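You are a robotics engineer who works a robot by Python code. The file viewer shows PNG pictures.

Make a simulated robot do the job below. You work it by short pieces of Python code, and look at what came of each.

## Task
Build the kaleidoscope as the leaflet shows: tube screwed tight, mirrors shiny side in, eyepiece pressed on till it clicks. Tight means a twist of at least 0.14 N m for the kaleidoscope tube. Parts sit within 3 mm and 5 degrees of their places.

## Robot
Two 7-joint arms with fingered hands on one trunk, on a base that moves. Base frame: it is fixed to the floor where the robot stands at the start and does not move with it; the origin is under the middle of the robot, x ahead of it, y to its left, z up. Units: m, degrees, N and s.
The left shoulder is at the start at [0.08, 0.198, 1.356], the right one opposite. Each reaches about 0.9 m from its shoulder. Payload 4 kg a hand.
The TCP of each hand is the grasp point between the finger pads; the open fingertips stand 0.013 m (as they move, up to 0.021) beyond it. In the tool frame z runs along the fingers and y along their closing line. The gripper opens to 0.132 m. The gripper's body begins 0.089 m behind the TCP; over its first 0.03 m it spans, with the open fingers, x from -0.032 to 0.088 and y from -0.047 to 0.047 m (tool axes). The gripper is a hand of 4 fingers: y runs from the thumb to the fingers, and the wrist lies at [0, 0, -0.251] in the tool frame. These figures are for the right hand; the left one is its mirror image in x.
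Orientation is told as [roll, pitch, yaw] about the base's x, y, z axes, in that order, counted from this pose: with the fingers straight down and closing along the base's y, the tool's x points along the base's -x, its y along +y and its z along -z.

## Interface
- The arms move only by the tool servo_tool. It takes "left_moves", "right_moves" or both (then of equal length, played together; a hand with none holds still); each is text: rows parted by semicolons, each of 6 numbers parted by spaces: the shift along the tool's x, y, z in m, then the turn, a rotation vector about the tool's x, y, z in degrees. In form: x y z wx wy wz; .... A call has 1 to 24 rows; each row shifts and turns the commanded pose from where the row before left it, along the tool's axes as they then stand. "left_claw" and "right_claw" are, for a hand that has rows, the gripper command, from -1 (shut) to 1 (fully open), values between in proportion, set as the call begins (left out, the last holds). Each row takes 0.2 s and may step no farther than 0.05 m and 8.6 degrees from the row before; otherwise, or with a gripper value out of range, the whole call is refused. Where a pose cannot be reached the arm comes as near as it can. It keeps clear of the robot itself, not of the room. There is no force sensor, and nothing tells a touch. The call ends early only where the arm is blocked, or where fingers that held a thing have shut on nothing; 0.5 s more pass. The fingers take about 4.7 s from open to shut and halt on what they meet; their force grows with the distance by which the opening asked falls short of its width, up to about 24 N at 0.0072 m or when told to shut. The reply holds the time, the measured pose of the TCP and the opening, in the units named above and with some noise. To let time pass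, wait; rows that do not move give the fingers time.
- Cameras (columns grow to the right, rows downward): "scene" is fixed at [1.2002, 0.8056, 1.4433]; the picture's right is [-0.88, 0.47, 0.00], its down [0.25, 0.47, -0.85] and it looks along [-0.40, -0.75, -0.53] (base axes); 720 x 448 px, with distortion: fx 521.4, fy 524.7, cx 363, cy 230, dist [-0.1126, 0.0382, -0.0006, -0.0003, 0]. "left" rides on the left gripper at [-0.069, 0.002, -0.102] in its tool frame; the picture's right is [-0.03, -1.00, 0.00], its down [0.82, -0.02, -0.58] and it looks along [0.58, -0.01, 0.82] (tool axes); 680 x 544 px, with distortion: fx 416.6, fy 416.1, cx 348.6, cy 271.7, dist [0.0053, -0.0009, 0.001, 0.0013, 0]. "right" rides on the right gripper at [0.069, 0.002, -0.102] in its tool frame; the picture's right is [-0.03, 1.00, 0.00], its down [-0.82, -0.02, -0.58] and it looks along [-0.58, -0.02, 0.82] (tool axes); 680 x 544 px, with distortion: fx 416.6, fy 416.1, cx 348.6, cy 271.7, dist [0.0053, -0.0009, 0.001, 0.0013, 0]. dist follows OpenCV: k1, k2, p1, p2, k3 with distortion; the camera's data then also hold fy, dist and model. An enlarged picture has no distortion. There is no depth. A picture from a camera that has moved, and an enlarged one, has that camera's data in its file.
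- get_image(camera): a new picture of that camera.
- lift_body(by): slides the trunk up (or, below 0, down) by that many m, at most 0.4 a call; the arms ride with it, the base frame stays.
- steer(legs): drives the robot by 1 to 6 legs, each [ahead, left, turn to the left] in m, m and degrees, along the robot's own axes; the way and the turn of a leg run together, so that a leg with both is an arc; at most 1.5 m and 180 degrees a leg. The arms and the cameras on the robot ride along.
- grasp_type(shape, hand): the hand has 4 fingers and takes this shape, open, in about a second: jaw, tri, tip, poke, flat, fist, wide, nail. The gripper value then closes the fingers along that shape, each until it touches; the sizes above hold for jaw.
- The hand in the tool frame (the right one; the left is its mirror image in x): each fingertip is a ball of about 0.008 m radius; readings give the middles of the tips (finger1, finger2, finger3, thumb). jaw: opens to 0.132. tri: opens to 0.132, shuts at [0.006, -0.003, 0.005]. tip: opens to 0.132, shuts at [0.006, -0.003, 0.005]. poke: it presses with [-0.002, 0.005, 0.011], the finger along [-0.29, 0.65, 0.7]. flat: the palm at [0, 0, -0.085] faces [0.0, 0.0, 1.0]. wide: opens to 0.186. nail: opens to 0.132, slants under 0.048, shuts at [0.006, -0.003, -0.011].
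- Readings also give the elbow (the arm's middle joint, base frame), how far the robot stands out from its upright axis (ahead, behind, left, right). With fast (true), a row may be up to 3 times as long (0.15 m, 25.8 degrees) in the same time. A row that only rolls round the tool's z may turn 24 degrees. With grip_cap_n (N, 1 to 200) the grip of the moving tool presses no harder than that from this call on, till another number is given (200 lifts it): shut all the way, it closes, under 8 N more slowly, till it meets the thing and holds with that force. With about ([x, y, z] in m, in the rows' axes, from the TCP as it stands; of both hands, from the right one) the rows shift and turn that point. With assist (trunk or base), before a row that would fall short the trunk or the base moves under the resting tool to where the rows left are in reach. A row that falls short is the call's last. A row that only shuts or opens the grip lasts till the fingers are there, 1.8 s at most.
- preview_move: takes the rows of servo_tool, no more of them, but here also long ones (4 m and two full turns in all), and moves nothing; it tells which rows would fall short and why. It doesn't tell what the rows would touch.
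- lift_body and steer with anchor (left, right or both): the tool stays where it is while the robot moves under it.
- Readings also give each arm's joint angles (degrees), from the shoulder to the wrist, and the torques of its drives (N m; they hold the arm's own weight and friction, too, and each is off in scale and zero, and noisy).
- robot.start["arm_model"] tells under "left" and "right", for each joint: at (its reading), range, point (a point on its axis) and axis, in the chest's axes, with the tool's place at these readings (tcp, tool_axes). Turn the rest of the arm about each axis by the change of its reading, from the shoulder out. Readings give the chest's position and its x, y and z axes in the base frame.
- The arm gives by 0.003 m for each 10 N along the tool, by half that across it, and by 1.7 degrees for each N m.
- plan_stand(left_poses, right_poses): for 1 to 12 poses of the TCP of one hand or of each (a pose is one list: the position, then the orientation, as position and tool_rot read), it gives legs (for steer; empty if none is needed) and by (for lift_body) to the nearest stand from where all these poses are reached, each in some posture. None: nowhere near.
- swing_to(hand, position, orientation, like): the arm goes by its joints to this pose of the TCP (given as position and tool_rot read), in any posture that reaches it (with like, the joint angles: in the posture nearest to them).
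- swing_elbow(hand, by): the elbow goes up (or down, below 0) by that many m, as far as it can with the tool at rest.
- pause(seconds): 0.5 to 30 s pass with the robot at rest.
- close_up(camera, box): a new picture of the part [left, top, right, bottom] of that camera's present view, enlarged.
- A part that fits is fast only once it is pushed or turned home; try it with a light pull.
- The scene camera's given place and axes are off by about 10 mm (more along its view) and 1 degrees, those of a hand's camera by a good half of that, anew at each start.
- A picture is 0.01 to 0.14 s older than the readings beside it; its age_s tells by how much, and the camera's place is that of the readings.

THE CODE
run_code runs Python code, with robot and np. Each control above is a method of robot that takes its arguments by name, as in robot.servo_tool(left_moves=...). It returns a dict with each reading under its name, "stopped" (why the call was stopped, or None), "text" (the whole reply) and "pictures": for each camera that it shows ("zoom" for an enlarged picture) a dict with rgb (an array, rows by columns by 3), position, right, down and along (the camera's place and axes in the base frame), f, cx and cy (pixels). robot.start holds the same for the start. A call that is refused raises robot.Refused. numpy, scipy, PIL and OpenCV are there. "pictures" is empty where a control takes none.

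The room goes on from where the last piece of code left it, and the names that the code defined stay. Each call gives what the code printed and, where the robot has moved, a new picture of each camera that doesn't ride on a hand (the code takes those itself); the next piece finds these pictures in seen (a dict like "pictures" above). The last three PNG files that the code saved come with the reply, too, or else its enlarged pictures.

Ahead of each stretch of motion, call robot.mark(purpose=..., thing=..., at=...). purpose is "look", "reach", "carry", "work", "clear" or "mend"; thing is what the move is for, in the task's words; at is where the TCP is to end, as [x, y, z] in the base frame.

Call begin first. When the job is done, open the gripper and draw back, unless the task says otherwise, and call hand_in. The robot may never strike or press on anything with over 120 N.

Request:
begin()

```text
The code runs in /workdir/runs/start0.
clock: 0.0
left_position: [0.3472, 0.1673, 1.0136]
left_tool_rot: [-0.1, -0.1, 0.0]
left_grip_width: 0.1319
left_shape: jaw
left_fingertips: [[-0.0182, 0.0748, 0.0048], [0.0179, 0.0736, 0.0052], [0.0183, -0.0743, 0.0047], [-0.0181, -0.0739, 0.005]]
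left_joint angles: [-6.0, -54.6, 95.4, 75.3, 110.1, 159.5, -154.0]
left_joint torques: [-1.49, 3.95, 10.64, 6.42, -0.15, 0.07, 0.16]
left_elbow: [0.0801, 0.1968, 1.1526]
right_position: [0.3758, -0.0909, 1.0139]
right_tool_rot: [0.1, 0.0, 0.0]
right_grip_width: 0.1321
right_shape: jaw
right_fingertips: [[0.018, 0.0736, 0.0047], [-0.019, 0.0741, 0.0053], [-0.0188, -0.0742, 0.0045], [0.018, -0.0739, 0.0052]]
right_joint angles: [-18.6, -39.9, 90.8, 66.2, 106.7, 163.3, 35.1]
right_joint torques: [1.22, 7.36, 13.34, 5.97, -0.12, 0.17, 0.08]
right_elbow: [0.1214, -0.183, 1.1497]
trunk travel left (down, up): [-0.765, 0.075]
robot x, y, heading: [-0.0015, -0.0013, -0.1]
stands out: [0.442, 0.279, 0.275, 0.302]
chest position: [-0.0232, -0.0009, 1.3586]
chest axes: [[0.9999, 0.0, 0.0168], [0.0, 1.0, -0.0001], [-0.0168, 0.0001, 0.9999]]
at 0 s; pictures: scene
```

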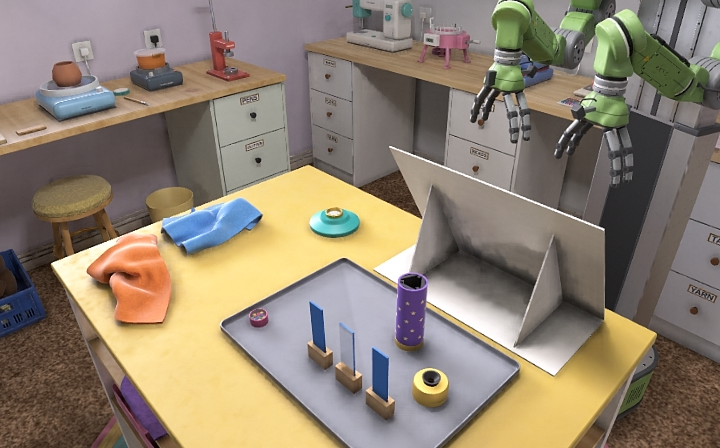

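```python
from PIL import Image
import json
def save(p,name,scale=1):
    im=Image.fromarray(p['rgb'] if isinstance(p,dict) else p)
    if scale!=1: im=im.resize((int(im.width*scale),int(im.height*scale)),Image.LANCZOS)
    im.save(name)
print(robot.start.keys())
print(robot.start['arm_model'])
l=robot.get_image(camera='left'); r=robot.get_image(camera='right')
save(l['pictures']['left'],'l.png'); save(r['pictures']['right'],'r.png')
z=robot.close_up(camera='scene',box=[200,180,540,448])
save(z['pictures']['zoom'],'z.png')
print({k:v for k,v in z['pictures']['zoom'].items() if k!='rgb'}, z['pictures']['zoom']['rgb'].shape)
print({k:v for k,v in l['pictures']['left'].items() if k!='rgb'})
print({k:v for k,v in robot.start['pictures']['scene'].items() if k!='rgb'})
```

```text
dict_keys(['stopped', 'text', 'clock', 'left_position', 'left_tool_rot', 'left_grip_width', 'left_shape', 'left_fingertips', 'left_joint angles', 'left_joint torques', 'left_elbow', 'right_position', 'right_tool_rot', 'right_grip_width', 'right_shape', 'right_fingertips', 'right_joint angles', 'right_joint torques', 'right_elbow', 'trunk travel left (down, up)', 'robot x, y, heading', 'stands out', 'chest position', 'chest axes', 'pictures', 'arm_model'])
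{'left': {'at': [-6.02, -54.63, 95.43, 75.25, 110.06, 159.47, -153.98], 'range': [[-107.0, 107.0], [-66.0, 124.0], [-26.0, 95.0], [2.0, 147.0], [-164.0, 164.0], [-164.0, 164.0], [-172.0, 172.0]], 'point': [[0.1045, 0.1973, 0.0962], [0.1028, 0.1973, -0.0039], [-0.035, 0.2117, -0.0988], [0.0994, 0.1974, -0.2047], [0.2026, 0.1865, -0.1959], [0.3895, 0.167, -0.1079], [0.3873, 0.1669, -0.1779]], 'axis': [[0.0168, -0.0001, 0.9999], [-0.1048, -0.9945, 0.0016], [-0.1048, -0.9945, 0.0016], [-0.1048, -0.9945, 0.0016], [-0.9008, 0.0942, -0.424], [-0.7622, 0.3799, 0.5241], [0.0315, 0.0008, 0.9995]], 'slides': [False, False, False, False, False, False, False], 'tcp': [0.3815, 0.1668, -0.3592], 'tool_axes': [[-0.9995, -0.0005, 0.0315], [-0.0005, 1.0, -0.0008], [-0.0315, -0.0008, -0.9995]]}, 'right': {'at': [-18.56, -39.89, 90.84, 66.17, 106.71, 163.35, 35.07], 'range': [[-107.0, 107.0], [-66.0, 124.0], [-26.0, 95.0], [2.0, 147.0], [-164.0, 164.0], [-164.0, 164.0], [-172.0, 172.0]], 'point': [[0.1045, -0.1977, 0.0961], [0.1028, -0.1977, -0.0039], [-0.0015, -0.232, -0.1311], [0.1423, -0.1832, -0.2113], [0.2405, -0.1503, -0.2005], [0.4171, -0.0916, -0.1089], [0.4149, -0.0915, -0.1789]], 'axis': [[-0.0168, 0.0001, -0.9999], [0.3183, -0.948, -0.0055], [0.3183, -0.948, -0.0055], [0.3183, -0.948, -0.0055], [0.8513, 0.2833, 0.4416], [0.6925, 0.4982, -0.5218], [-0.032, 0.0015, -0.9995]], 'slides': [False, False, False, False, False, False, False], 'tcp': [0.4091, -0.0912, -0.3601], 'tool_axes': [[-0.9995, 0.0002, 0.032], [0.0003, 1.0, 0.0015], [-0.032, 0.0015, -0.9995]]}}
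{'position': array([1.2002, 0.8056, 1.4433]), 'right': array([-0.8849,  0.4658,  0.    ]), 'down': array([ 0.2458,  0.467 , -0.8494]), 'along': array([-0.3957, -0.7516, -0.5277]), 'f': 855.8, 'cx': 347.7, 'cy': 82.6, 'age_s': 0.046} (450, 720, 3)
{'position': array([0.4163, 0.1681, 1.1158]), 'right': array([ 0.0249, -0.9997,  0.0018]), 'down': array([-0.817 , -0.0193,  0.5764]), 'along': array([-0.5761, -0.0158, -0.8171]), 'f': 416.6, 'cx': 348.6, 'cy': 271.7, 'fy': 416.1, 'dist': array([ 0.0053, -0.0009,  0.001 ,  0.0013,  0.    ]), 'model': 'radial', 'age_s': 0.032}
{'position': array([1.2002, 0.8056, 1.4433]), 'right': array([-0.8849,  0.4658,  0.    ]), 'down': array([ 0.2458,  0.467 , -0.8494]), 'along': array([-0.3957, -0.7516, -0.5277]), 'f': 521.4, 'cx': 363.0, 'cy': 230.0, 'fy': 524.7, 'dist': array([-0.1126,  0.0382, -0.0006, -0.0003,  0.    ]), 'model': 'radial', 'age_s': 0.046}
at 0 s; pictures: l.png, r.png, z.png
```

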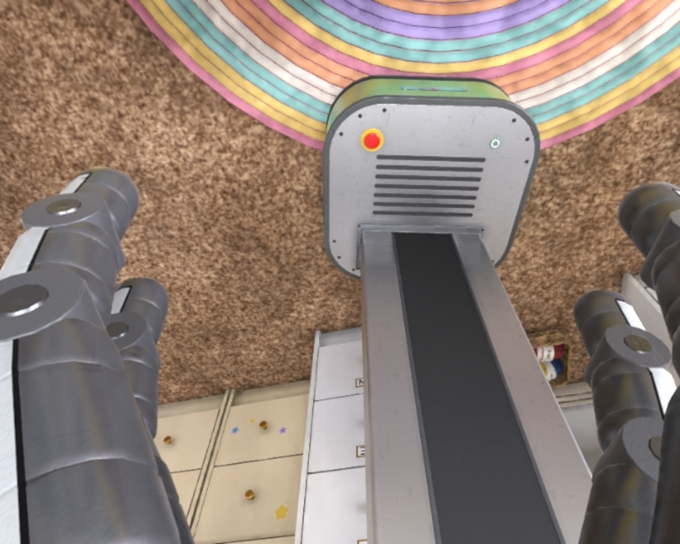

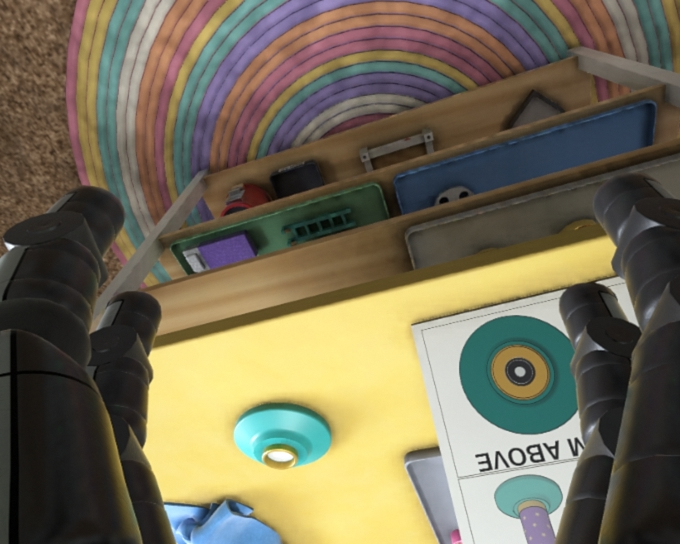

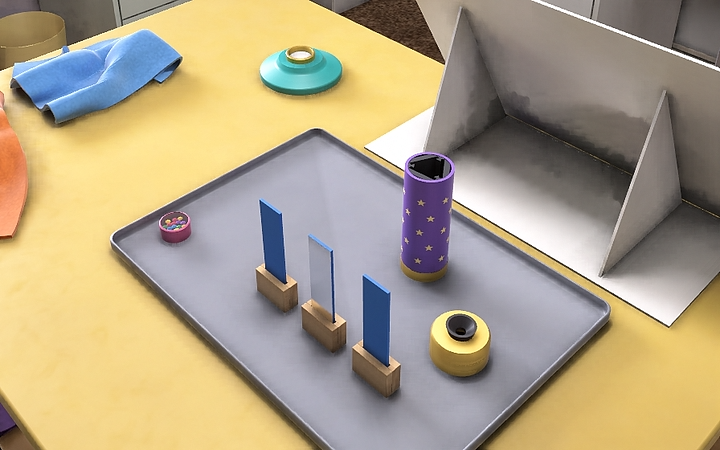

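```python
import cv2
from scipy.spatial.transform import Rotation as Rot
def zoom(cam,box,name=None):
    z=robot.close_up(camera=cam,box=[int(b) for b in box])['pictures']['zoom']
    if name: save(z,name)
    return z
def ray(p,u,v):
    fx=p['f']; fy=p.get('fy',fx)
    K=np.array([[fx,0,p['cx']],[0,fy,p['cy']],[0,0,1.]])
    d=np.array(p['dist']) if 'dist' in p else np.zeros(5)
    n=cv2.undistortPoints(np.array([[[u,v]]],float),K,d).ravel()
    r=n[0]*np.array(p['right'])+n[1]*np.array(p['down'])+np.array(p['along'])
    return np.array(p['position']),r/np.linalg.norm(r)
def onz(p,u,v,z):
    o,r=ray(p,u,v); return o+r*(z-o[2])/r[2]
def proj(p,X):
    X=np.atleast_2d(X)-np.array(p['position'])
    C=np.stack([X@np.array(p['right']),X@np.array(p['down']),X@np.array(p['along'])],1)
    fx=p['f']; fy=p.get('fy',fx)
    K=np.array([[fx,0,p['cx']],[0,fy,p['cy']],[0,0,1.]])
    d=np.array(p['dist']) if 'dist' in p else np.zeros(5)
    return cv2.projectPoints(C,np.zeros(3),np.zeros(3),K,d)[0].reshape(-1,2)
def tri(rays):
    A=np.zeros((3,3));b=np.zeros(3)
    for o,r in rays:
        M=np.eye(3)-np.outer(r,r);A+=M;b+=M@o
    X=np.linalg.solve(A,b)
    return X,[np.linalg.norm(np.cross(X-o,r)) for o,r in rays]
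S0=robot.start['pictures']['scene']; R0=r['pictures']['right']
print(tri([ray(S0,334,212),ray(R0,280,457)]))
print(tri([ray(S0,374,269),ray(R0,412,324)]))
z1=zoom('scene',[350,260,470,360],'z1.png')
z2=zoom('scene',[290,290,460,425],'z2.png')
z3=zoom('right',[400,270,680,544]); save(np.ascontiguousarray(z3['rgb'][::-1,::-1]),'z3.png')
```

```text
(array([ 0.76503546, -0.17781224,  0.83430383]), [np.float64(0.007953153928626257), np.float64(0.007953153928626366)])
(array([ 0.70283688, -0.03357291,  0.7142102 ]), [np.float64(0.02787909718817914), np.float64(0.027879097188179314)])
at 0 s; pictures: z1.png, z2.png, z3.png
```

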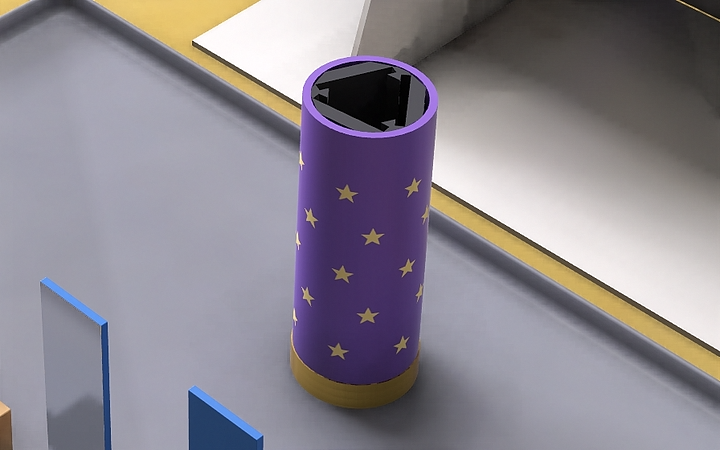

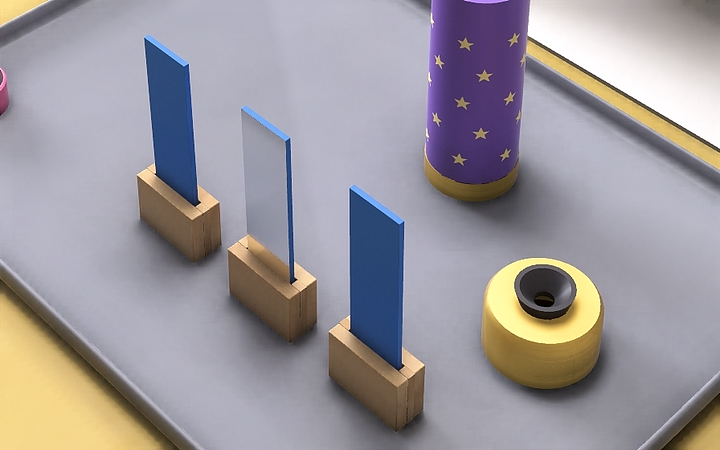

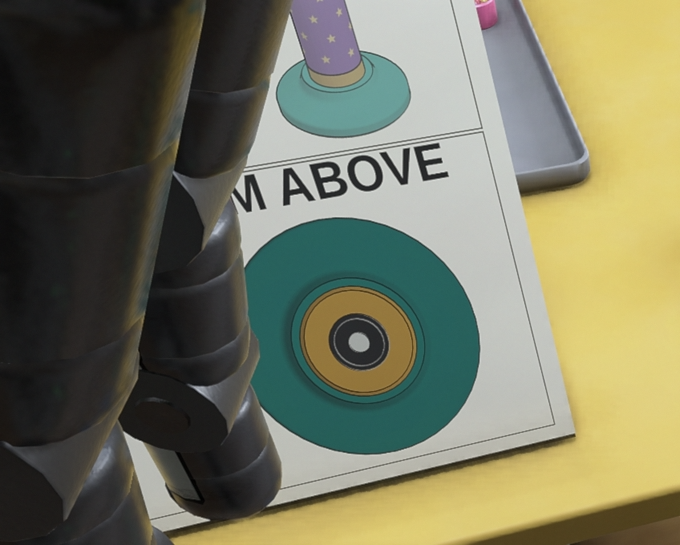

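```python
print(tri([ray(S0,344,258),ray(R0,406,453)]))
print(tri([ray(S0,258,318),ray(R0,457,538)]))
for z in (0.78,0.80):
  print('z',z)
  for n,(u,v) in dict(tc1=(309,165),tc2=(52,263),tc3=(657,333),base=(334,226),tube=(409,343),eye=(430,396),bead=(259,321),m1=(320,361),m2=(348,385),m3=(380,411),tr1=(344,259),tr2=(220,325),tr3=(521,367),lf1=(374,269),lf2=(554,376),lf3=(604,320)).items():
    print(n,onz(S0,u,v,z).round(3))
  for n,(u,v) in dict(base=(283,433),lfc=(412,324),e1=(160,347),e2=(600,237),tray=(406,453)).items(): print('R',n,onz(R0,u,v,z).round(3))
z1=zoom('scene',[300,195,370,245],'z1.png')
z2=zoom('scene',[235,300,285,335],'z2.png')
z3=zoom('scene',[385,266,440,300],'z3.png')
```

```text
(array([ 0.8117301 , -0.02530907,  0.80735339]), [np.float64(0.003904587255358011), np.float64(0.003904587255357932)])
(array([1.0381499 , 0.07042343, 0.81167787]), [np.float64(0.009605922460460513), np.float64(0.009605922460460523)])
z 0.78
tc1 [ 0.675 -0.542  0.78 ]
tc2 [ 1.392 -0.342  0.78 ]
tc3 [0.383 0.443 0.78 ]
base [ 0.757 -0.188  0.78 ]
tube [0.808 0.238 0.78 ]
eye [0.842 0.357 0.78 ]
bead [1.029 0.057 0.78 ]
m1 [0.967 0.204 0.78 ]
m2 [0.948 0.274 0.78 ]
m3 [0.928 0.345 0.78 ]
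tr1 [ 0.796 -0.052  0.78 ]
tr2 [1.098 0.034 0.78 ]
tr3 [0.669 0.38  0.78 ]
lf1 [0.756 0.012 0.78 ]
lf2 [0.634 0.423 0.78 ]
lf3 [0.444 0.367 0.78 ]
R base [ 0.81  -0.192  0.78 ]
R lfc [ 0.615 -0.029  0.78 ]
R e1 [ 0.642 -0.312  0.78 ]
R e2 [0.51  0.139 0.78 ]
R tray [ 0.863 -0.022  0.78 ]
z 0.8
tc1 [ 0.691 -0.502  0.8  ]
tc2 [ 1.386 -0.308  0.8  ]
tc3 [0.407 0.454 0.8  ]
base [ 0.77  -0.158  0.8  ]
tube [0.82  0.255 0.8  ]
eye [0.853 0.371 0.8  ]
bead [1.034 0.079 0.8  ]
m1 [0.974 0.222 0.8  ]
m2 [0.956 0.29  0.8  ]
m3 [0.936 0.359 0.8  ]
tr1 [ 0.809 -0.026  0.8  ]
tr2 [1.101 0.057 0.8  ]
tr3 [0.685 0.393 0.8  ]
lf1 [0.769 0.036 0.8  ]
lf2 [0.651 0.435 0.8  ]
lf3 [0.467 0.38  0.8  ]
R base [ 0.78  -0.186  0.8  ]
R lfc [ 0.596 -0.032  0.8  ]
R e1 [ 0.622 -0.299  0.8  ]
R e2 [0.497 0.126 0.8  ]
R tray [ 0.83  -0.026  0.8  ]
at 0 s; pictures: z1.png, z2.png, z3.png
```

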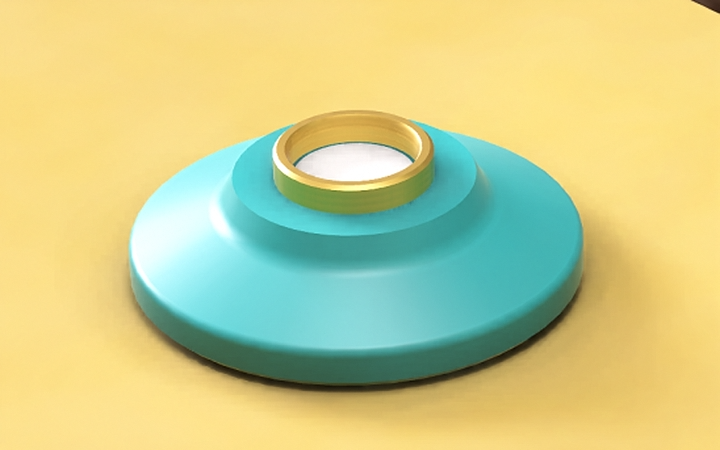

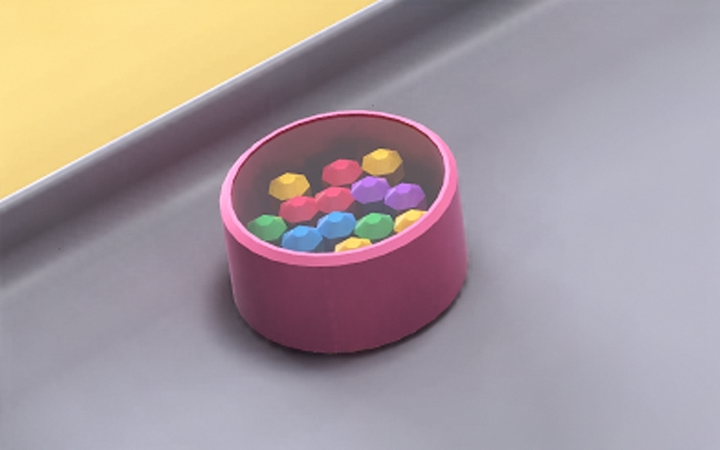

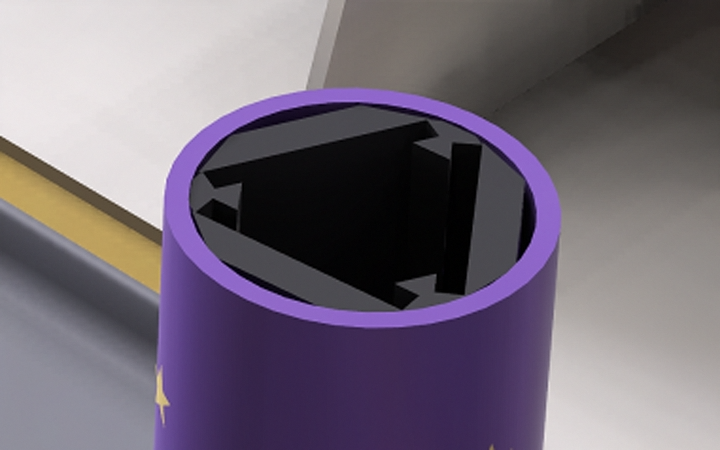

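```python
AM=robot.start['arm_model']
from scipy.optimize import least_squares
RB=np.diag([-1.,1,-1])
def rpy2R(rpy): return Rot.from_euler('xyz',rpy,degrees=True).as_matrix()@RB
def R2rpy(R): return Rot.from_matrix(R@RB).as_euler('xyz',degrees=True)
def rotv(a,deg): 
    a=np.array(a,float); return Rot.from_rotvec(a/np.linalg.norm(a)*np.radians(deg)).as_matrix()
def fk(hand,q):
    m=AM[hand]; R=np.eye(3); t=np.zeros(3); pts=[]
    for i in range(7):
        p=np.array(m['point'][i]); pts.append(R@p+t)
        Ri=rotv(m['axis'][i],q[i]-m['at'][i]); ti=p-Ri@p
        t=R@ti+t; R=R@Ri
    return R@np.array(m['tcp'])+t, R@np.array(m['tool_axes']).T, np.array(pts)
st=robot.start
C=np.array(st['chest axes']).T; c=np.array(st['chest position'])
for h in('left','right'):
    p,R,pts=fk(h,st[h+'_joint angles']); print(C@p+c,R2rpy(C@R),st[h+'_position']); print((pts@C.T+c).round(3))
TH=np.radians(16.5); U=np.array([np.cos(TH),np.sin(TH),0]); V=np.array([-np.sin(TH),np.cos(TH),0]); Z=np.array([0,0,1.])
def uv(p): return np.array([p@U,p@V,p[2]]).round(4)
def xyz(u,v,z): return u*U+v*V+z*Z
def onplane(p,u,v,n,d):
    o,r=ray(p,u,v); return o+r*(d-o@n)/(r@n)
for (a,b) in [((374,269),(389,147)),((554,376),(605,229))]:
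    f=onz(S0,*a,0.8); print(uv(f),uv(onplane(S0,*b,V,f@V)))
L0=l['pictures']['left']
for z in (0.2,0.25,0.3): print([onz(L0,*q,z).round(3) for q in [(430,97),(323,190),(537,170),(345,115)]])
print([onz(L0,*q,0.03).round(3) for q in [(430,76)]])
print('legs',uv(onz(R0,203,172,0.1)),uv(onz(R0,572,50,0.1)),uv(onz(R0,203,172,0.)),uv(onz(R0,572,50,0.)), 'edge',uv(onz(R0,160,347,0.8)),uv(onz(R0,600,237,0.8)))
# max reach shoulder->wrist
for q3 in (-26,-10,0,10):
  for q4 in (2,10,20):
    p,R,pts=fk('left',[0,0,q3,q4,0,0,0]); print(q3,q4,np.linalg.norm(pts[5]-pts[1]).round(3),end=' | ')
```

```text
[0.36442107 0.16568635 1.00600797] [-0.11600534  0.80799877  0.02460515] [0.3472, 0.1673, 1.0136]
[[ 0.08   0.196  1.457]
 [ 0.08   0.196  1.356]
 [-0.056  0.211  1.259]
 [ 0.08   0.196  1.155]
 [ 0.183  0.186  1.166]
 [ 0.368  0.166  1.257]
 [ 0.367  0.166  1.187]]
[ 0.3918226  -0.09215503  1.00520189] [0.02995225 0.86242706 0.01712049] [0.3758, -0.0909, 1.0139]
[[ 0.08  -0.199  1.456]
 [ 0.08  -0.199  1.356]
 [-0.022 -0.233  1.228]
 [ 0.123 -0.184  1.15 ]
 [ 0.221 -0.151  1.162]
 [ 0.396 -0.092  1.257]
 [ 0.395 -0.092  1.186]]
[ 0.7475 -0.184   0.8   ] [ 0.7117 -0.184   1.0614]
[0.7474 0.2322 0.8   ] [0.7075 0.2322 1.0648]
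[array([ 0.219, -0.007,  0.2  ]), array([0.006, 0.217, 0.2  ]), array([ 0.067, -0.274,  0.2  ]), array([0.179, 0.168, 0.2  ])]
[array([0.23 , 0.002, 0.25 ]), array([0.028, 0.214, 0.25 ]), array([ 0.086, -0.25 ,  0.25 ]), array([0.192, 0.168, 0.25 ])]
[array([0.24 , 0.012, 0.3  ]), array([0.051, 0.211, 0.3  ]), array([ 0.105, -0.226,  0.3  ]), array([0.205, 0.168, 0.3  ])]
[array([ 0.23 , -0.033,  0.03 ])]
legs [ 0.5405 -0.6522  0.1   ] [0.5416 0.2466 0.1   ] [ 0.5675 -0.6995  0.    ] [0.5686 0.2879 0.    ] edge [ 0.5118 -0.463   0.8   ] [ 0.5126 -0.0208  0.8   ]
-26 2 0.631 | -26 10 0.638 | -26 20 0.644 | -10 2 0.641 | -10 10 0.645 | -10 20 0.647 | 0 2 0.642 | 0 10 0.645 | 0 20 0.644 | 10 2 0.64 | 10 10 0.641 | 10 20 0.637 |
at 0 s; pictures: none, as the robot has not moved
```

```python
print(l.keys())
def pose(s,h): return np.array(s[h+'_position']),rpy2R(s[h+'_tool_rot'])
def meas(h,n=6):
    P=[];Q=[]
    for i in range(n):
        s=robot.get_image(camera=h); p,R=pose(s,h); P.append(p);Q.append(R)
    return np.mean(P,0),Rot.from_matrix(np.array(Q)).mean().as_matrix()
def ori(yaw,tilt=0,tdir=0):
    # fingers tilted by 'tilt' from straight down toward compass direction tdir
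    a=np.radians(tdir); ax=np.array([np.sin(a),-np.cos(a),0])
    return rotv(ax,tilt)@rpy2R([0,0,yaw])
def rows_from(poses):
    out=[]
    for (p0,R0_),(p1,R1) in zip(poses[:-1],poses[1:]):
        out.append(np.r_[R0_.T@(p1-p0),Rot.from_matrix(R0_.T@R1).as_rotvec(degrees=True)])
    return np.array(out)
def txt(rows): return '; '.join(' '.join('%.5f'%x for x in r_) for r_ in rows)
def brief(s,hs=('left','right')):
    print('t',s.get('clock'),'stopped',s.get('stopped'),'robot',s.get('robot x, y, heading'),'chest',s.get('chest position'))
    for h in hs: print(h,s[h+'_position'],s[h+'_tool_rot'],'w',s[h+'_grip_width'],'q',s[h+'_joint angles'],'tau',s[h+'_joint torques'],'elb',s[h+'_elbow'])
p0,Rl0=pose(robot.start,'left')
for tgt,tl in (([0.38,0.165,1.14],22),([0.36,0.16,1.12],25)):
    N=24
    ps=[(p0+(np.array(tgt)-p0)*t,ori(196.5*t,tl*t,16.5)) for t in np.linspace(0,1,N+1)]
    rw=rows_from(ps); print(np.linalg.norm(rw[:,3:],axis=1).max())
    pv=robot.preview_move(left_moves=txt(rw)); print(pv['text'],pv.keys())
    p,R=ps[-1]
    cam=dict(L0); cam['position']=p+R@np.array([-0.069,0.002,-0.102]); 
    for k in('right','down','along'): cam[k]=R@Rl0.T@L0[k]
    print(proj(cam,[xyz(0.563,-0.2,0.8),xyz(0.563,0.225,0.8),xyz(0.71,-0.2,1.063),xyz(0.71,0.225,1.063)]).round())
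```

```text
dict_keys(['stopped', 'text', 'taken', 'pictures'])
8.238568058636192
left hand would fall short: row 9, 16 (row 9: joint 3, 6 at its end (1 is at the shoulder); short by 0.004 m and 3.0 degrees; the last pose is in reach with the trunk moved by 0.05 m; with assist the robot looks for a place from which the rows are in reach)
left fingertips at the last pose, as now bent (base frame): [[0.389, 0.09, 1.128], [0.421, 0.099, 1.142], [0.379, 0.241, 1.141], [0.347, 0.231, 1.128]] dict_keys(['stopped', 'text', 'left hand would fall short', 'left fingertips at the last pose, as now bent (base frame)', 'pictures'])
[[107.  67.]
 [516.  78.]
 [ 90. 362.]
 [517. 369.]]
8.253385888359123
every row is in reach
left fingertips at the last pose, as now bent (base frame): [[0.37, 0.085, 1.107], [0.401, 0.094, 1.122], [0.359, 0.236, 1.122], [0.328, 0.227, 1.107]] dict_keys(['stopped', 'text', 'every row is in reach', 'left fingertips at the last pose, as now bent (base frame)', 'pictures'])
[[104.  77.]
 [516.  88.]
 [ 96. 371.]
 [511. 378.]]
at 0 s; pictures: scene
```

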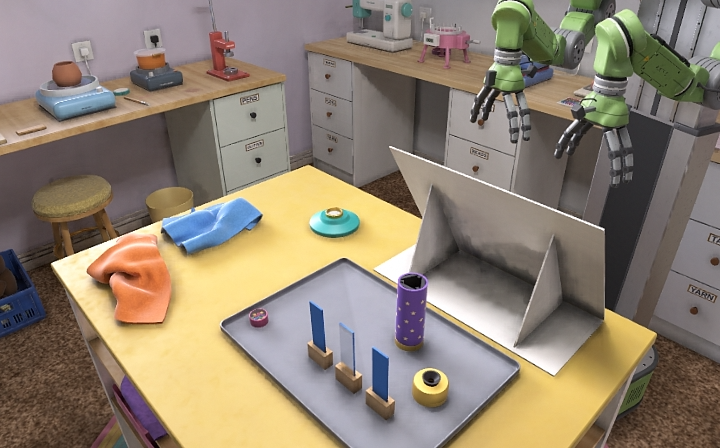

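```python
tgt,tl,yw=[0.38,0.155,1.12],31,189
ps=[(p0+(np.array(tgt)-p0)*t,ori(yw*t,tl*t,yw-180)) for t in np.linspace(0,1,25)]
rw=rows_from(ps)
p,R=ps[-1]
cam=dict(L0); cam['position']=p+R@np.array([-0.069,0.002,-0.102]); 
for k in('right','down','along'): cam[k]=R@Rl0.T@L0[k]
print(proj(cam,[xyz(0.563,-0.2,0.8),xyz(0.563,0.225,0.8),xyz(0.71,-0.2,1.063),xyz(0.71,0.225,1.063)]).round())
pv=robot.preview_move(left_moves=txt(rw)); print(pv['text'])
if 'every row is in reach' in pv:
    robot.mark(purpose='look',thing='leaflet',at=tgt)
    s=robot.servo_tool(left_moves=txt(rw)); brief(s); print(s['pictures'].keys(), R2rpy(R))
    L1=robot.get_image(camera='left')['pictures']['left']
    save(np.ascontiguousarray(L1['rgb'][::-1,::-1]),'l.png',1.5)
```

```text
[[131.  47.]
 [578.   4.]
 [157. 341.]
 [575. 335.]]
every row is in reach
left fingertips at the last pose, as now bent (base frame): [[0.381, 0.079, 1.106], [0.412, 0.084, 1.124], [0.389, 0.23, 1.124], [0.359, 0.226, 1.106]]
t 6.1 stopped None robot [-0.0015, -0.0013, -0.1] chest [-0.0231, -0.001, 1.3586]
left [0.3819, 0.1544, 1.1182] [-0.1, 31.2, -171.2] w 0.1319 q [-17.8, -37.8, 65.8, 118.6, 90.4, 164.4, 31.4] tau [-1.78, 3.86, 8.25, 5.36, -0.3, -0.22, 0.17] elb [0.0856, 0.1969, 1.0926]
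right [0.3765, -0.0914, 1.0149] [0.1, -0.1, 0.0] w 0.1321 q [-18.5, -39.9, 91.1, 66.1, 106.7, 163.3, 35.0] tau [1.19, 6.98, 13.67, 6.11, -0.11, 0.14, 0.06] elb [0.1237, -0.1833, 1.1518]
dict_keys([]) [   0.   31. -171.]
at 6 s; pictures: scene, l.png
```

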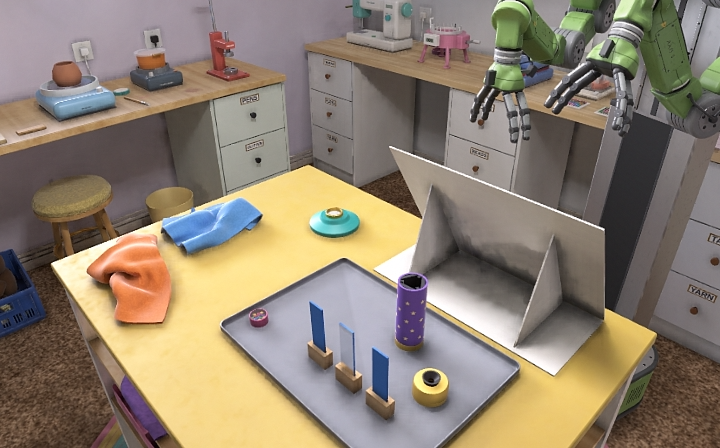

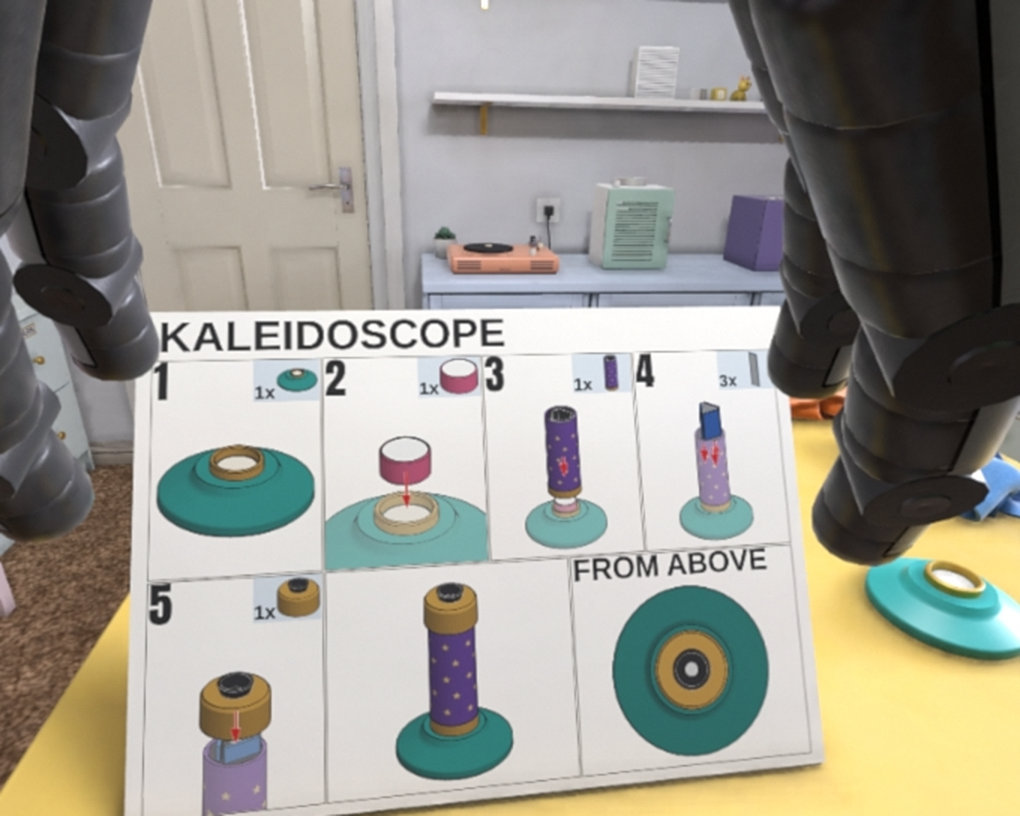

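```python
def flipbox(b): return [680-b[2]/1.5,544-b[3]/1.5,680-b[0]/1.5,544-b[1]/1.5]
def savef(z,n,sc=1): save(np.ascontiguousarray(z['rgb'][::-1,::-1]),n,sc)
LF=[]
for i,b in enumerate([[320,350,640,580],[520,350,800,560],[130,570,540,816]]):
    z=zoom('left',flipbox(b)); LF.append(z); savef(z,'z%d.png'%i,1.5)
```

```text
at 6 s; pictures: z0.png, z1.png, z2.png
```

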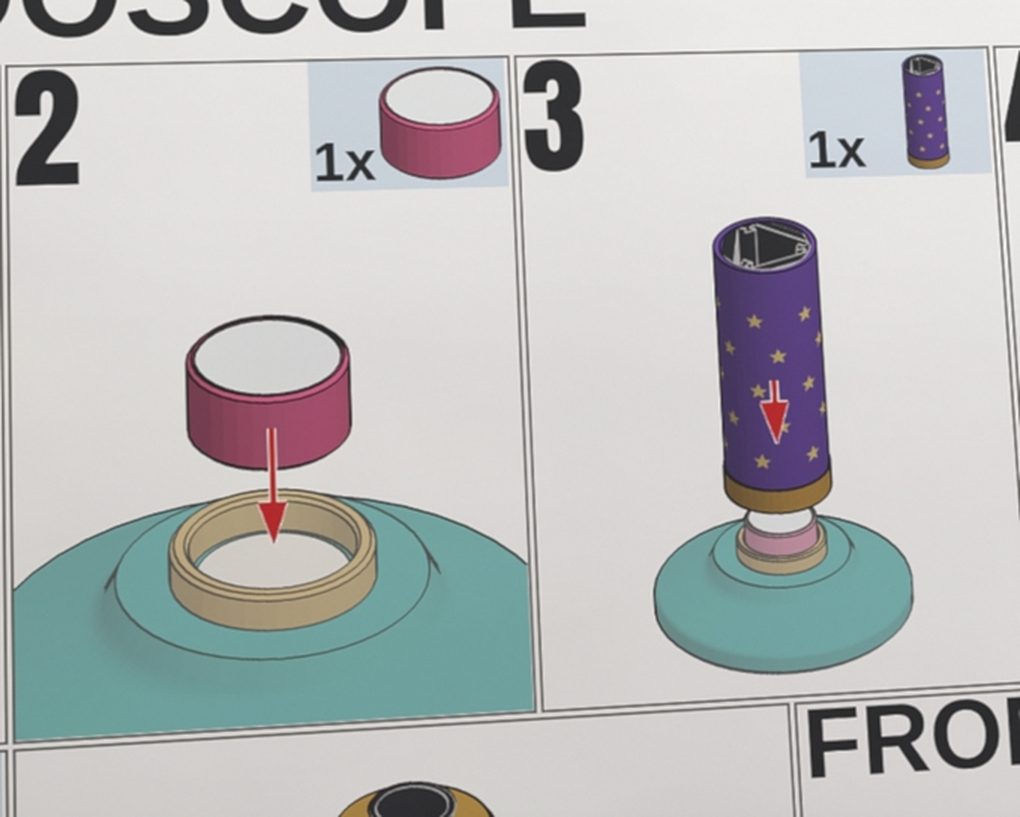

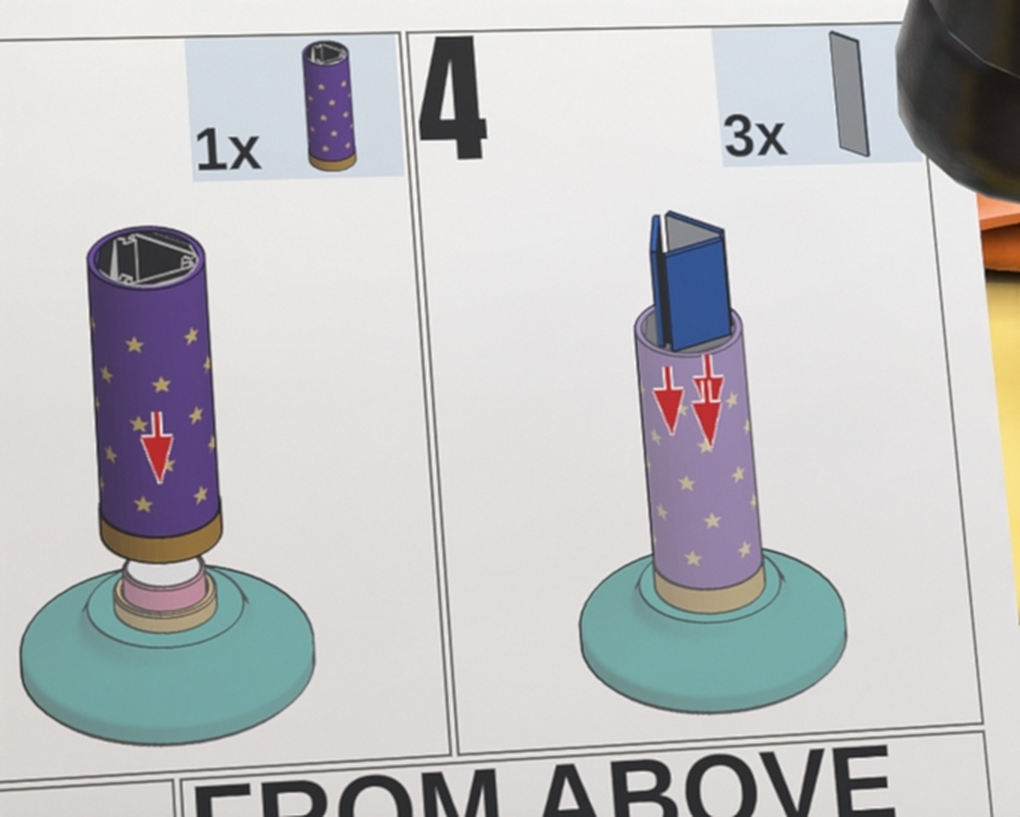

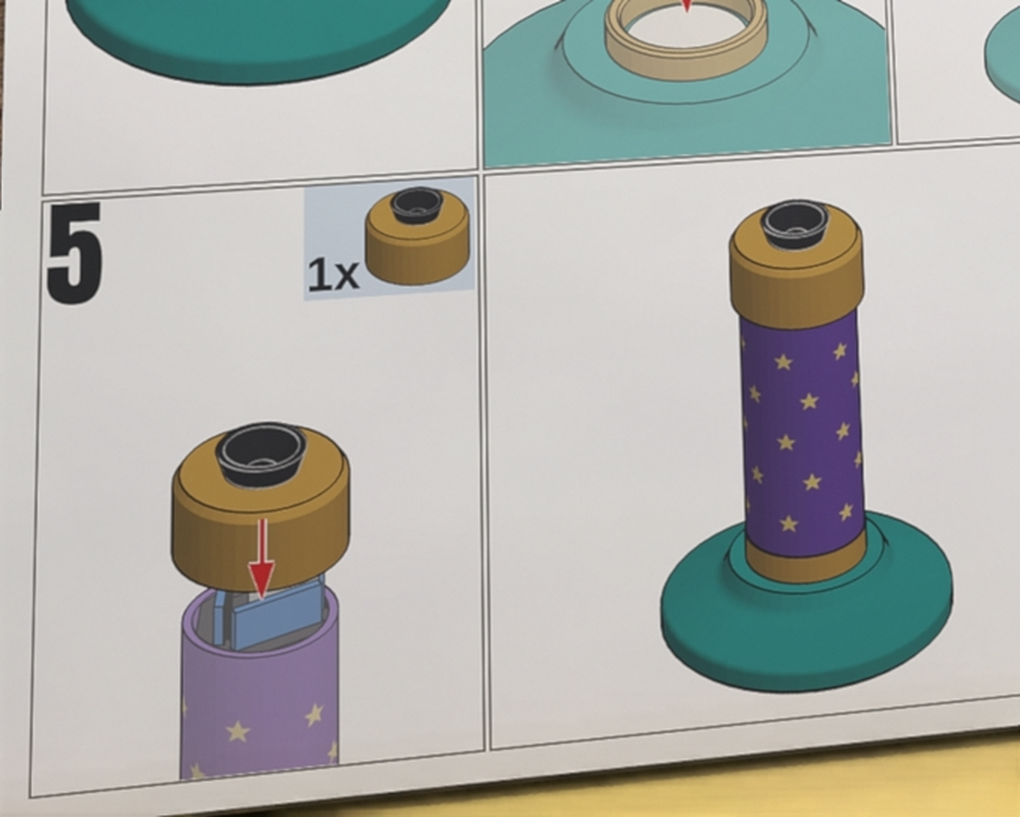

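```python
LOG=[robot.start,s]
def fkw(s,h):
    C=np.array(s['chest axes']).T; c=np.array(s['chest position'])
    p,R,pts=fk(h,s[h+'_joint angles']); return C@p+c,C@R,pts@C.T+c
p,R,pts=fkw(s,'left'); print(p,R2rpy(R),pts[3],s['left_position'],s['left_elbow'])
outl=[(325,140),(330,105),(350,83),(375,76),(430,75),(480,79),(505,92),(530,117),(540,145),(532,200),(520,235),(323,190),(326,240)]
top=[(325,150),(335,120),(355,103),(380,97),(430,96),(490,99),(515,107),(535,128),(540,150),(532,200),(520,235),(323,190),(326,240)]
for zt in (0.2,0.3):
    O=np.array([onz(L0,*q,zt) for q in top]); print(O[:,:2].round(3).tolist())
    for a in (0,15,25,35,45,60,75,90):
        d=np.array([np.cos(np.radians(a)),np.sin(np.radians(a)),0]); d2=d*[1,-1,1]
        sup=((O@d).max()+(O@d2).max())/2
        print(a,round(sup,3),'shoulder u',round(0.505-sup+d@[0.08,0.198,0],3),'right',round(0.505-sup+d@[0.08,-0.198,0],3))
def P6(p,R): return [float(x) for x in np.r_[p,R2rpy(R)]]
for nm,pp,yw in (('bead',xyz(1.014,-0.219,0.82),196),('m3',xyz(1.0,0.078,0.905),106),('m3',xyz(1.0,0.078,0.905),286)):
    print(nm,robot.plan_stand(left_poses=[P6(pp,ori(yw))])['text'])
# reach test
pc,Rc=pose(s,'left')
for d in (0.58,0.60,0.62,0.64,0.66):
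    pv=robot.preview_move(left_moves=txt(rows_from([(pc,Rc),(np.array([0.08+d,0.198,1.05]),ori(180))]))); print(d,pv['text'].split('\n')[0])
```

```text
[0.40116223 0.15306926 1.11030091] [-1.26701651e-01  3.03291169e+01 -1.71348705e+02] [0.08700155 0.19405312 1.0923139 ] [0.3819, 0.1544, 1.1182] [0.0856, 0.1969, 1.0926]
[[0.102, 0.211], [0.168, 0.19], [0.203, 0.148], [0.216, 0.097], [0.221, -0.007], [0.218, -0.132], [0.203, -0.188], [0.161, -0.242], [0.113, -0.267], [-0.008, -0.283], [-0.105, -0.28], [0.006, 0.217], [-0.132, 0.211]]
0 0.221 shoulder u 0.364 right 0.364
15 0.24 shoulder u 0.394 right 0.291
25 0.255 shoulder u 0.406 right 0.239
35 0.263 shoulder u 0.421 right 0.194
45 0.269 shoulder u 0.433 right 0.153
60 0.269 shoulder u 0.447 right 0.104
75 0.259 shoulder u 0.458 right 0.075
90 0.25 shoulder u 0.453 right 0.057
[[0.136, 0.207], [0.195, 0.187], [0.227, 0.15], [0.238, 0.104], [0.242, 0.012], [0.239, -0.099], [0.226, -0.149], [0.189, -0.198], [0.146, -0.22], [0.038, -0.234], [-0.048, -0.231], [0.051, 0.211], [-0.072, 0.206]]
0 0.242 shoulder u 0.343 right 0.343
15 0.258 shoulder u 0.376 right 0.274
25 0.269 shoulder u 0.393 right 0.225
35 0.271 shoulder u 0.413 right 0.186
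45 0.272 shoulder u 0.43 right 0.15
60 0.263 shoulder u 0.454 right 0.111
75 0.242 shoulder u 0.474 right 0.092
90 0.223 shoulder u 0.48 right 0.084
bead legs: [[0.3, -0.15, 0.0], [0.0, 0.0, -30.0]]
by: -0.3
m3 legs: [[0.225, 0.15, 0.0], [0.0, 0.0, -30.0]]
by: -0.2
m3 legs: [[0.225, 0.15, 0.0], [0.0, 0.0, -30.0]]
by: -0.2
0.58 every row is in reach
0.6 every row is in reach
0.62 every row is in reach
0.64 every row is in reach
0.66 left hand would fall short: row 1 (row 1: the arm is stretched; short by 0.015 m and 1.0 degrees; no clear posture reaches the last pose from here; it does with the base 0.1 m ahead and 0.0 to the left; it does with the tool turned by [0.0, -15.0, 0.0] degrees about the base axes; with assist the robot looks for a place from which the rows are in reach)
at 6 s; pictures: scene
```

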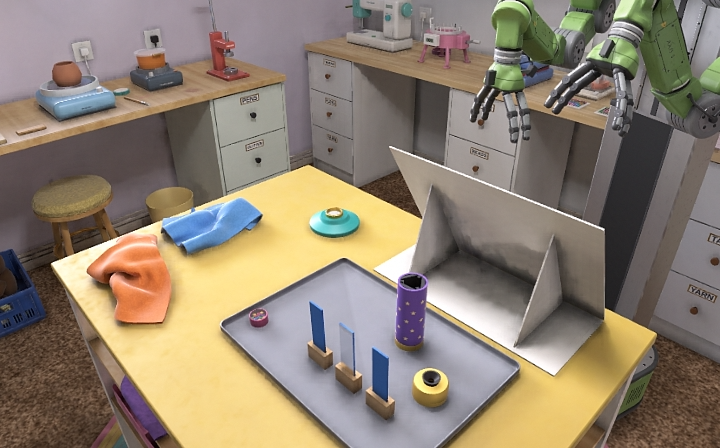

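```python
C0=np.array(st['chest axes']).T; c0=np.array(st['chest position'])
# model in upright robot frame, relative to start trunk height
def fku(h,q):
    p,R,pts=fk(h,q); off=np.array([0.0015,0.0013,0])
    return C0@p+c0+off,C0@R,pts@C0.T+c0+off
def fkr(h,q,x,y,hd,dz,lean=-0.85):
    p,R,pts=fku(h,q); W=rotv(Z,hd)@rotv([0,1,0],lean); t=np.array([x,y,0])+W@Z*dz
    return W@p+t,W@R,pts@W.T+t
def fks(s,h):
    x,y,hd=s['robot x, y, heading']; return fkr(h,s[h+'_joint angles'],x,y,hd,s['chest position'][2]-1.3586)
for ss in LOG:
  for h in('left','right'):
    p,R,pts=fks(ss,h); print((p-ss[h+'_position']).round(4),R2rpy(R).round(1))
from PIL import ImageDraw
z=zoom('scene',[460,0,720,200]); im=Image.fromarray(z['rgb']).resize((z['rgb'].shape[1]*2,z['rgb'].shape[0]*2)); d=ImageDraw.Draw(im)
for h in('left','right'):
    p,R,pts=fks(s,h)
    for X in list(pts[2:])+[p]:
        q=proj(z,X)[0]*2; rr=2*z['f']*0.05/((X-z['position'])@z['along']); d.ellipse([q[0]-rr,q[1]-rr,q[0]+rr,q[1]+rr],outline='red')
    p,R=pose(s,h)
    for t in s[h+'_fingertips']:
        X=p+R@t; q=proj(z,X)[0]*2; rr=2*z['f']*0.008/((X-z['position'])@z['along']); d.ellipse([q[0]-rr,q[1]-rr,q[0]+rr,q[1]+rr],outline='cyan')
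im.save('z.png')
```

```text
[ 0.0025 -0.0022 -0.0023] [-0.1 -0.  -0.1]
[ 0.0009 -0.0019 -0.003 ] [ 0.   0.  -0.1]
[ 0.0029 -0.0019 -0.002 ] [   0.    31.2 -171.4]
[ 0.0012 -0.0017 -0.0022] [ 0.1 -0.2 -0.1]
at 6 s; pictures: z.png
```

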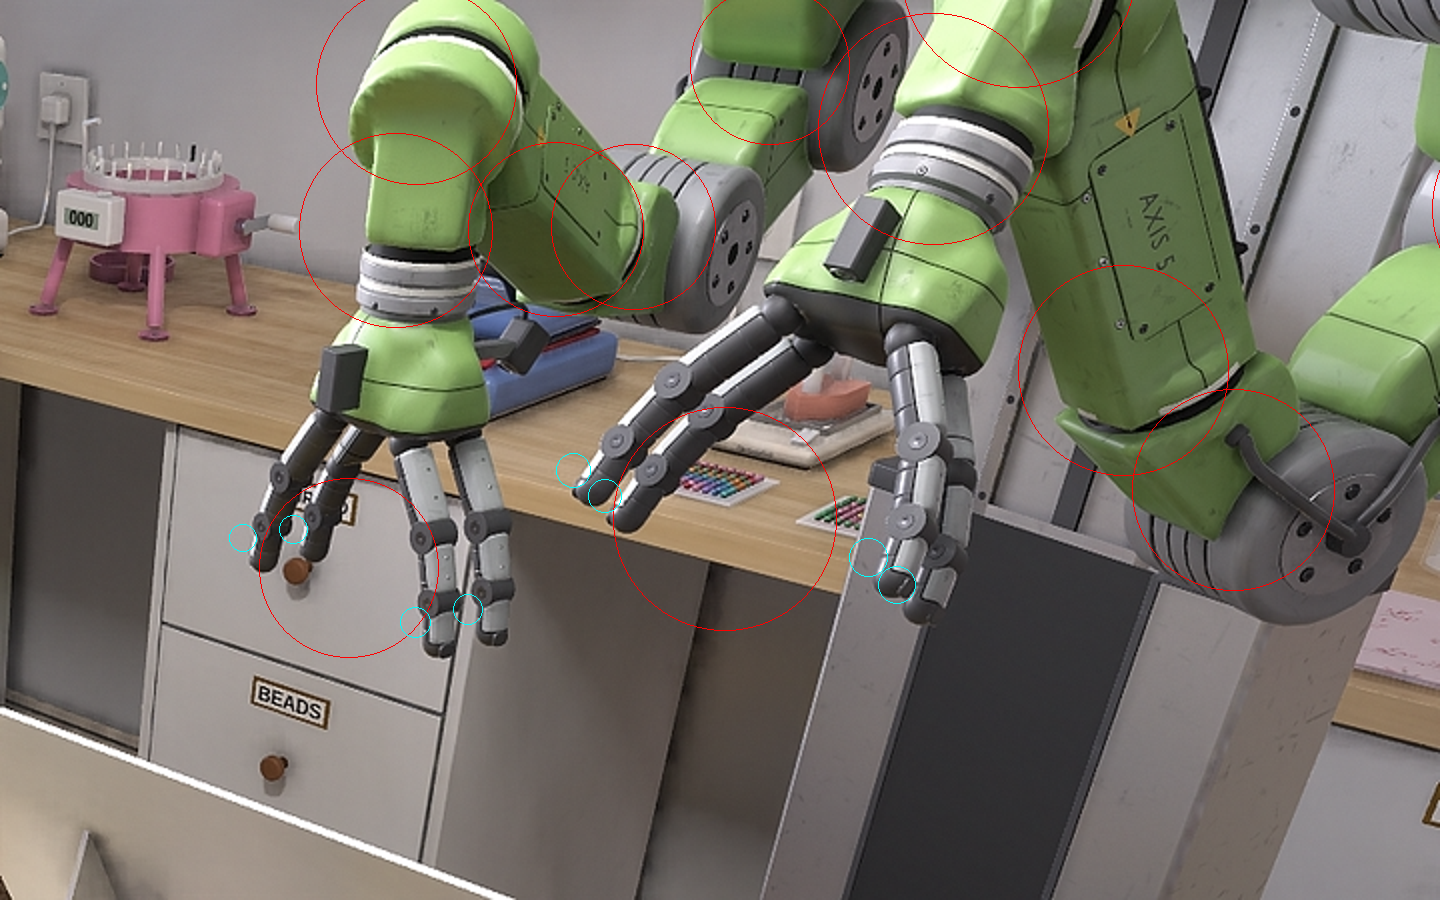

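```python
import time
t0=time.time()
for i in range(5):
    g=robot.get_image(camera='left'); p_=g['pictures']['left']; print(p_['position'],p_['along'],p_['right'],g['taken'])
print(time.time()-t0, g['text'])
def tiles(cam,pts,half,name,cols=4,sz=340):
    out=[];ims=[]
    for (a,b) in pts:
        W,H=(720,448) if cam=='scene' else (680,544)
        x0=int(np.clip(a-half,0,W-2*half)); y0=int(np.clip(b-half,0,H-2*half))
        z=zoom(cam,[x0,y0,x0+2*half,y0+2*half]); out.append(z)
    return out
def grid(p,name,box=None,sc=2,step=50,marks=None):
    im=Image.fromarray(p['rgb'])
    if box is None: box=(0,0,im.width,im.height)
    im=im.crop(box); im=im.resize((int(im.width*sc),int(im.height*sc)),Image.BICUBIC); d=ImageDraw.Draw(im)
    if marks is not None:
        for q in marks:
            x,y=(q[0]+.5-box[0])*sc,(q[1]+.5-box[1])*sc; d.ellipse([x-1,y-1,x+1,y+1],fill='red')
    im.save(name)
grid(L1,'a.png'); grid(R0,'b.png'); grid(S0,'c.png')
```

```text
[0.2717 0.1358 1.1694] [ 0.9042  0.1544 -0.3982] [-0.1735  0.9847 -0.0122] 
[0.2717 0.1358 1.1694] [ 0.9042  0.1544 -0.3982] [-0.1735  0.9847 -0.0122] 
[0.2717 0.1358 1.1694] [ 0.9042  0.1544 -0.3982] [-0.1735  0.9847 -0.0122] 
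[0.2717 0.1358 1.1694] [ 0.9042  0.1544 -0.3982] [-0.1735  0.9847 -0.0122] 
[0.2717 0.1358 1.1694] [ 0.9042  0.1544 -0.3982] [-0.1735  0.9847 -0.0122] 
4.589871406555176 taken
at 6 s; pictures: a.png, b.png, c.png
```

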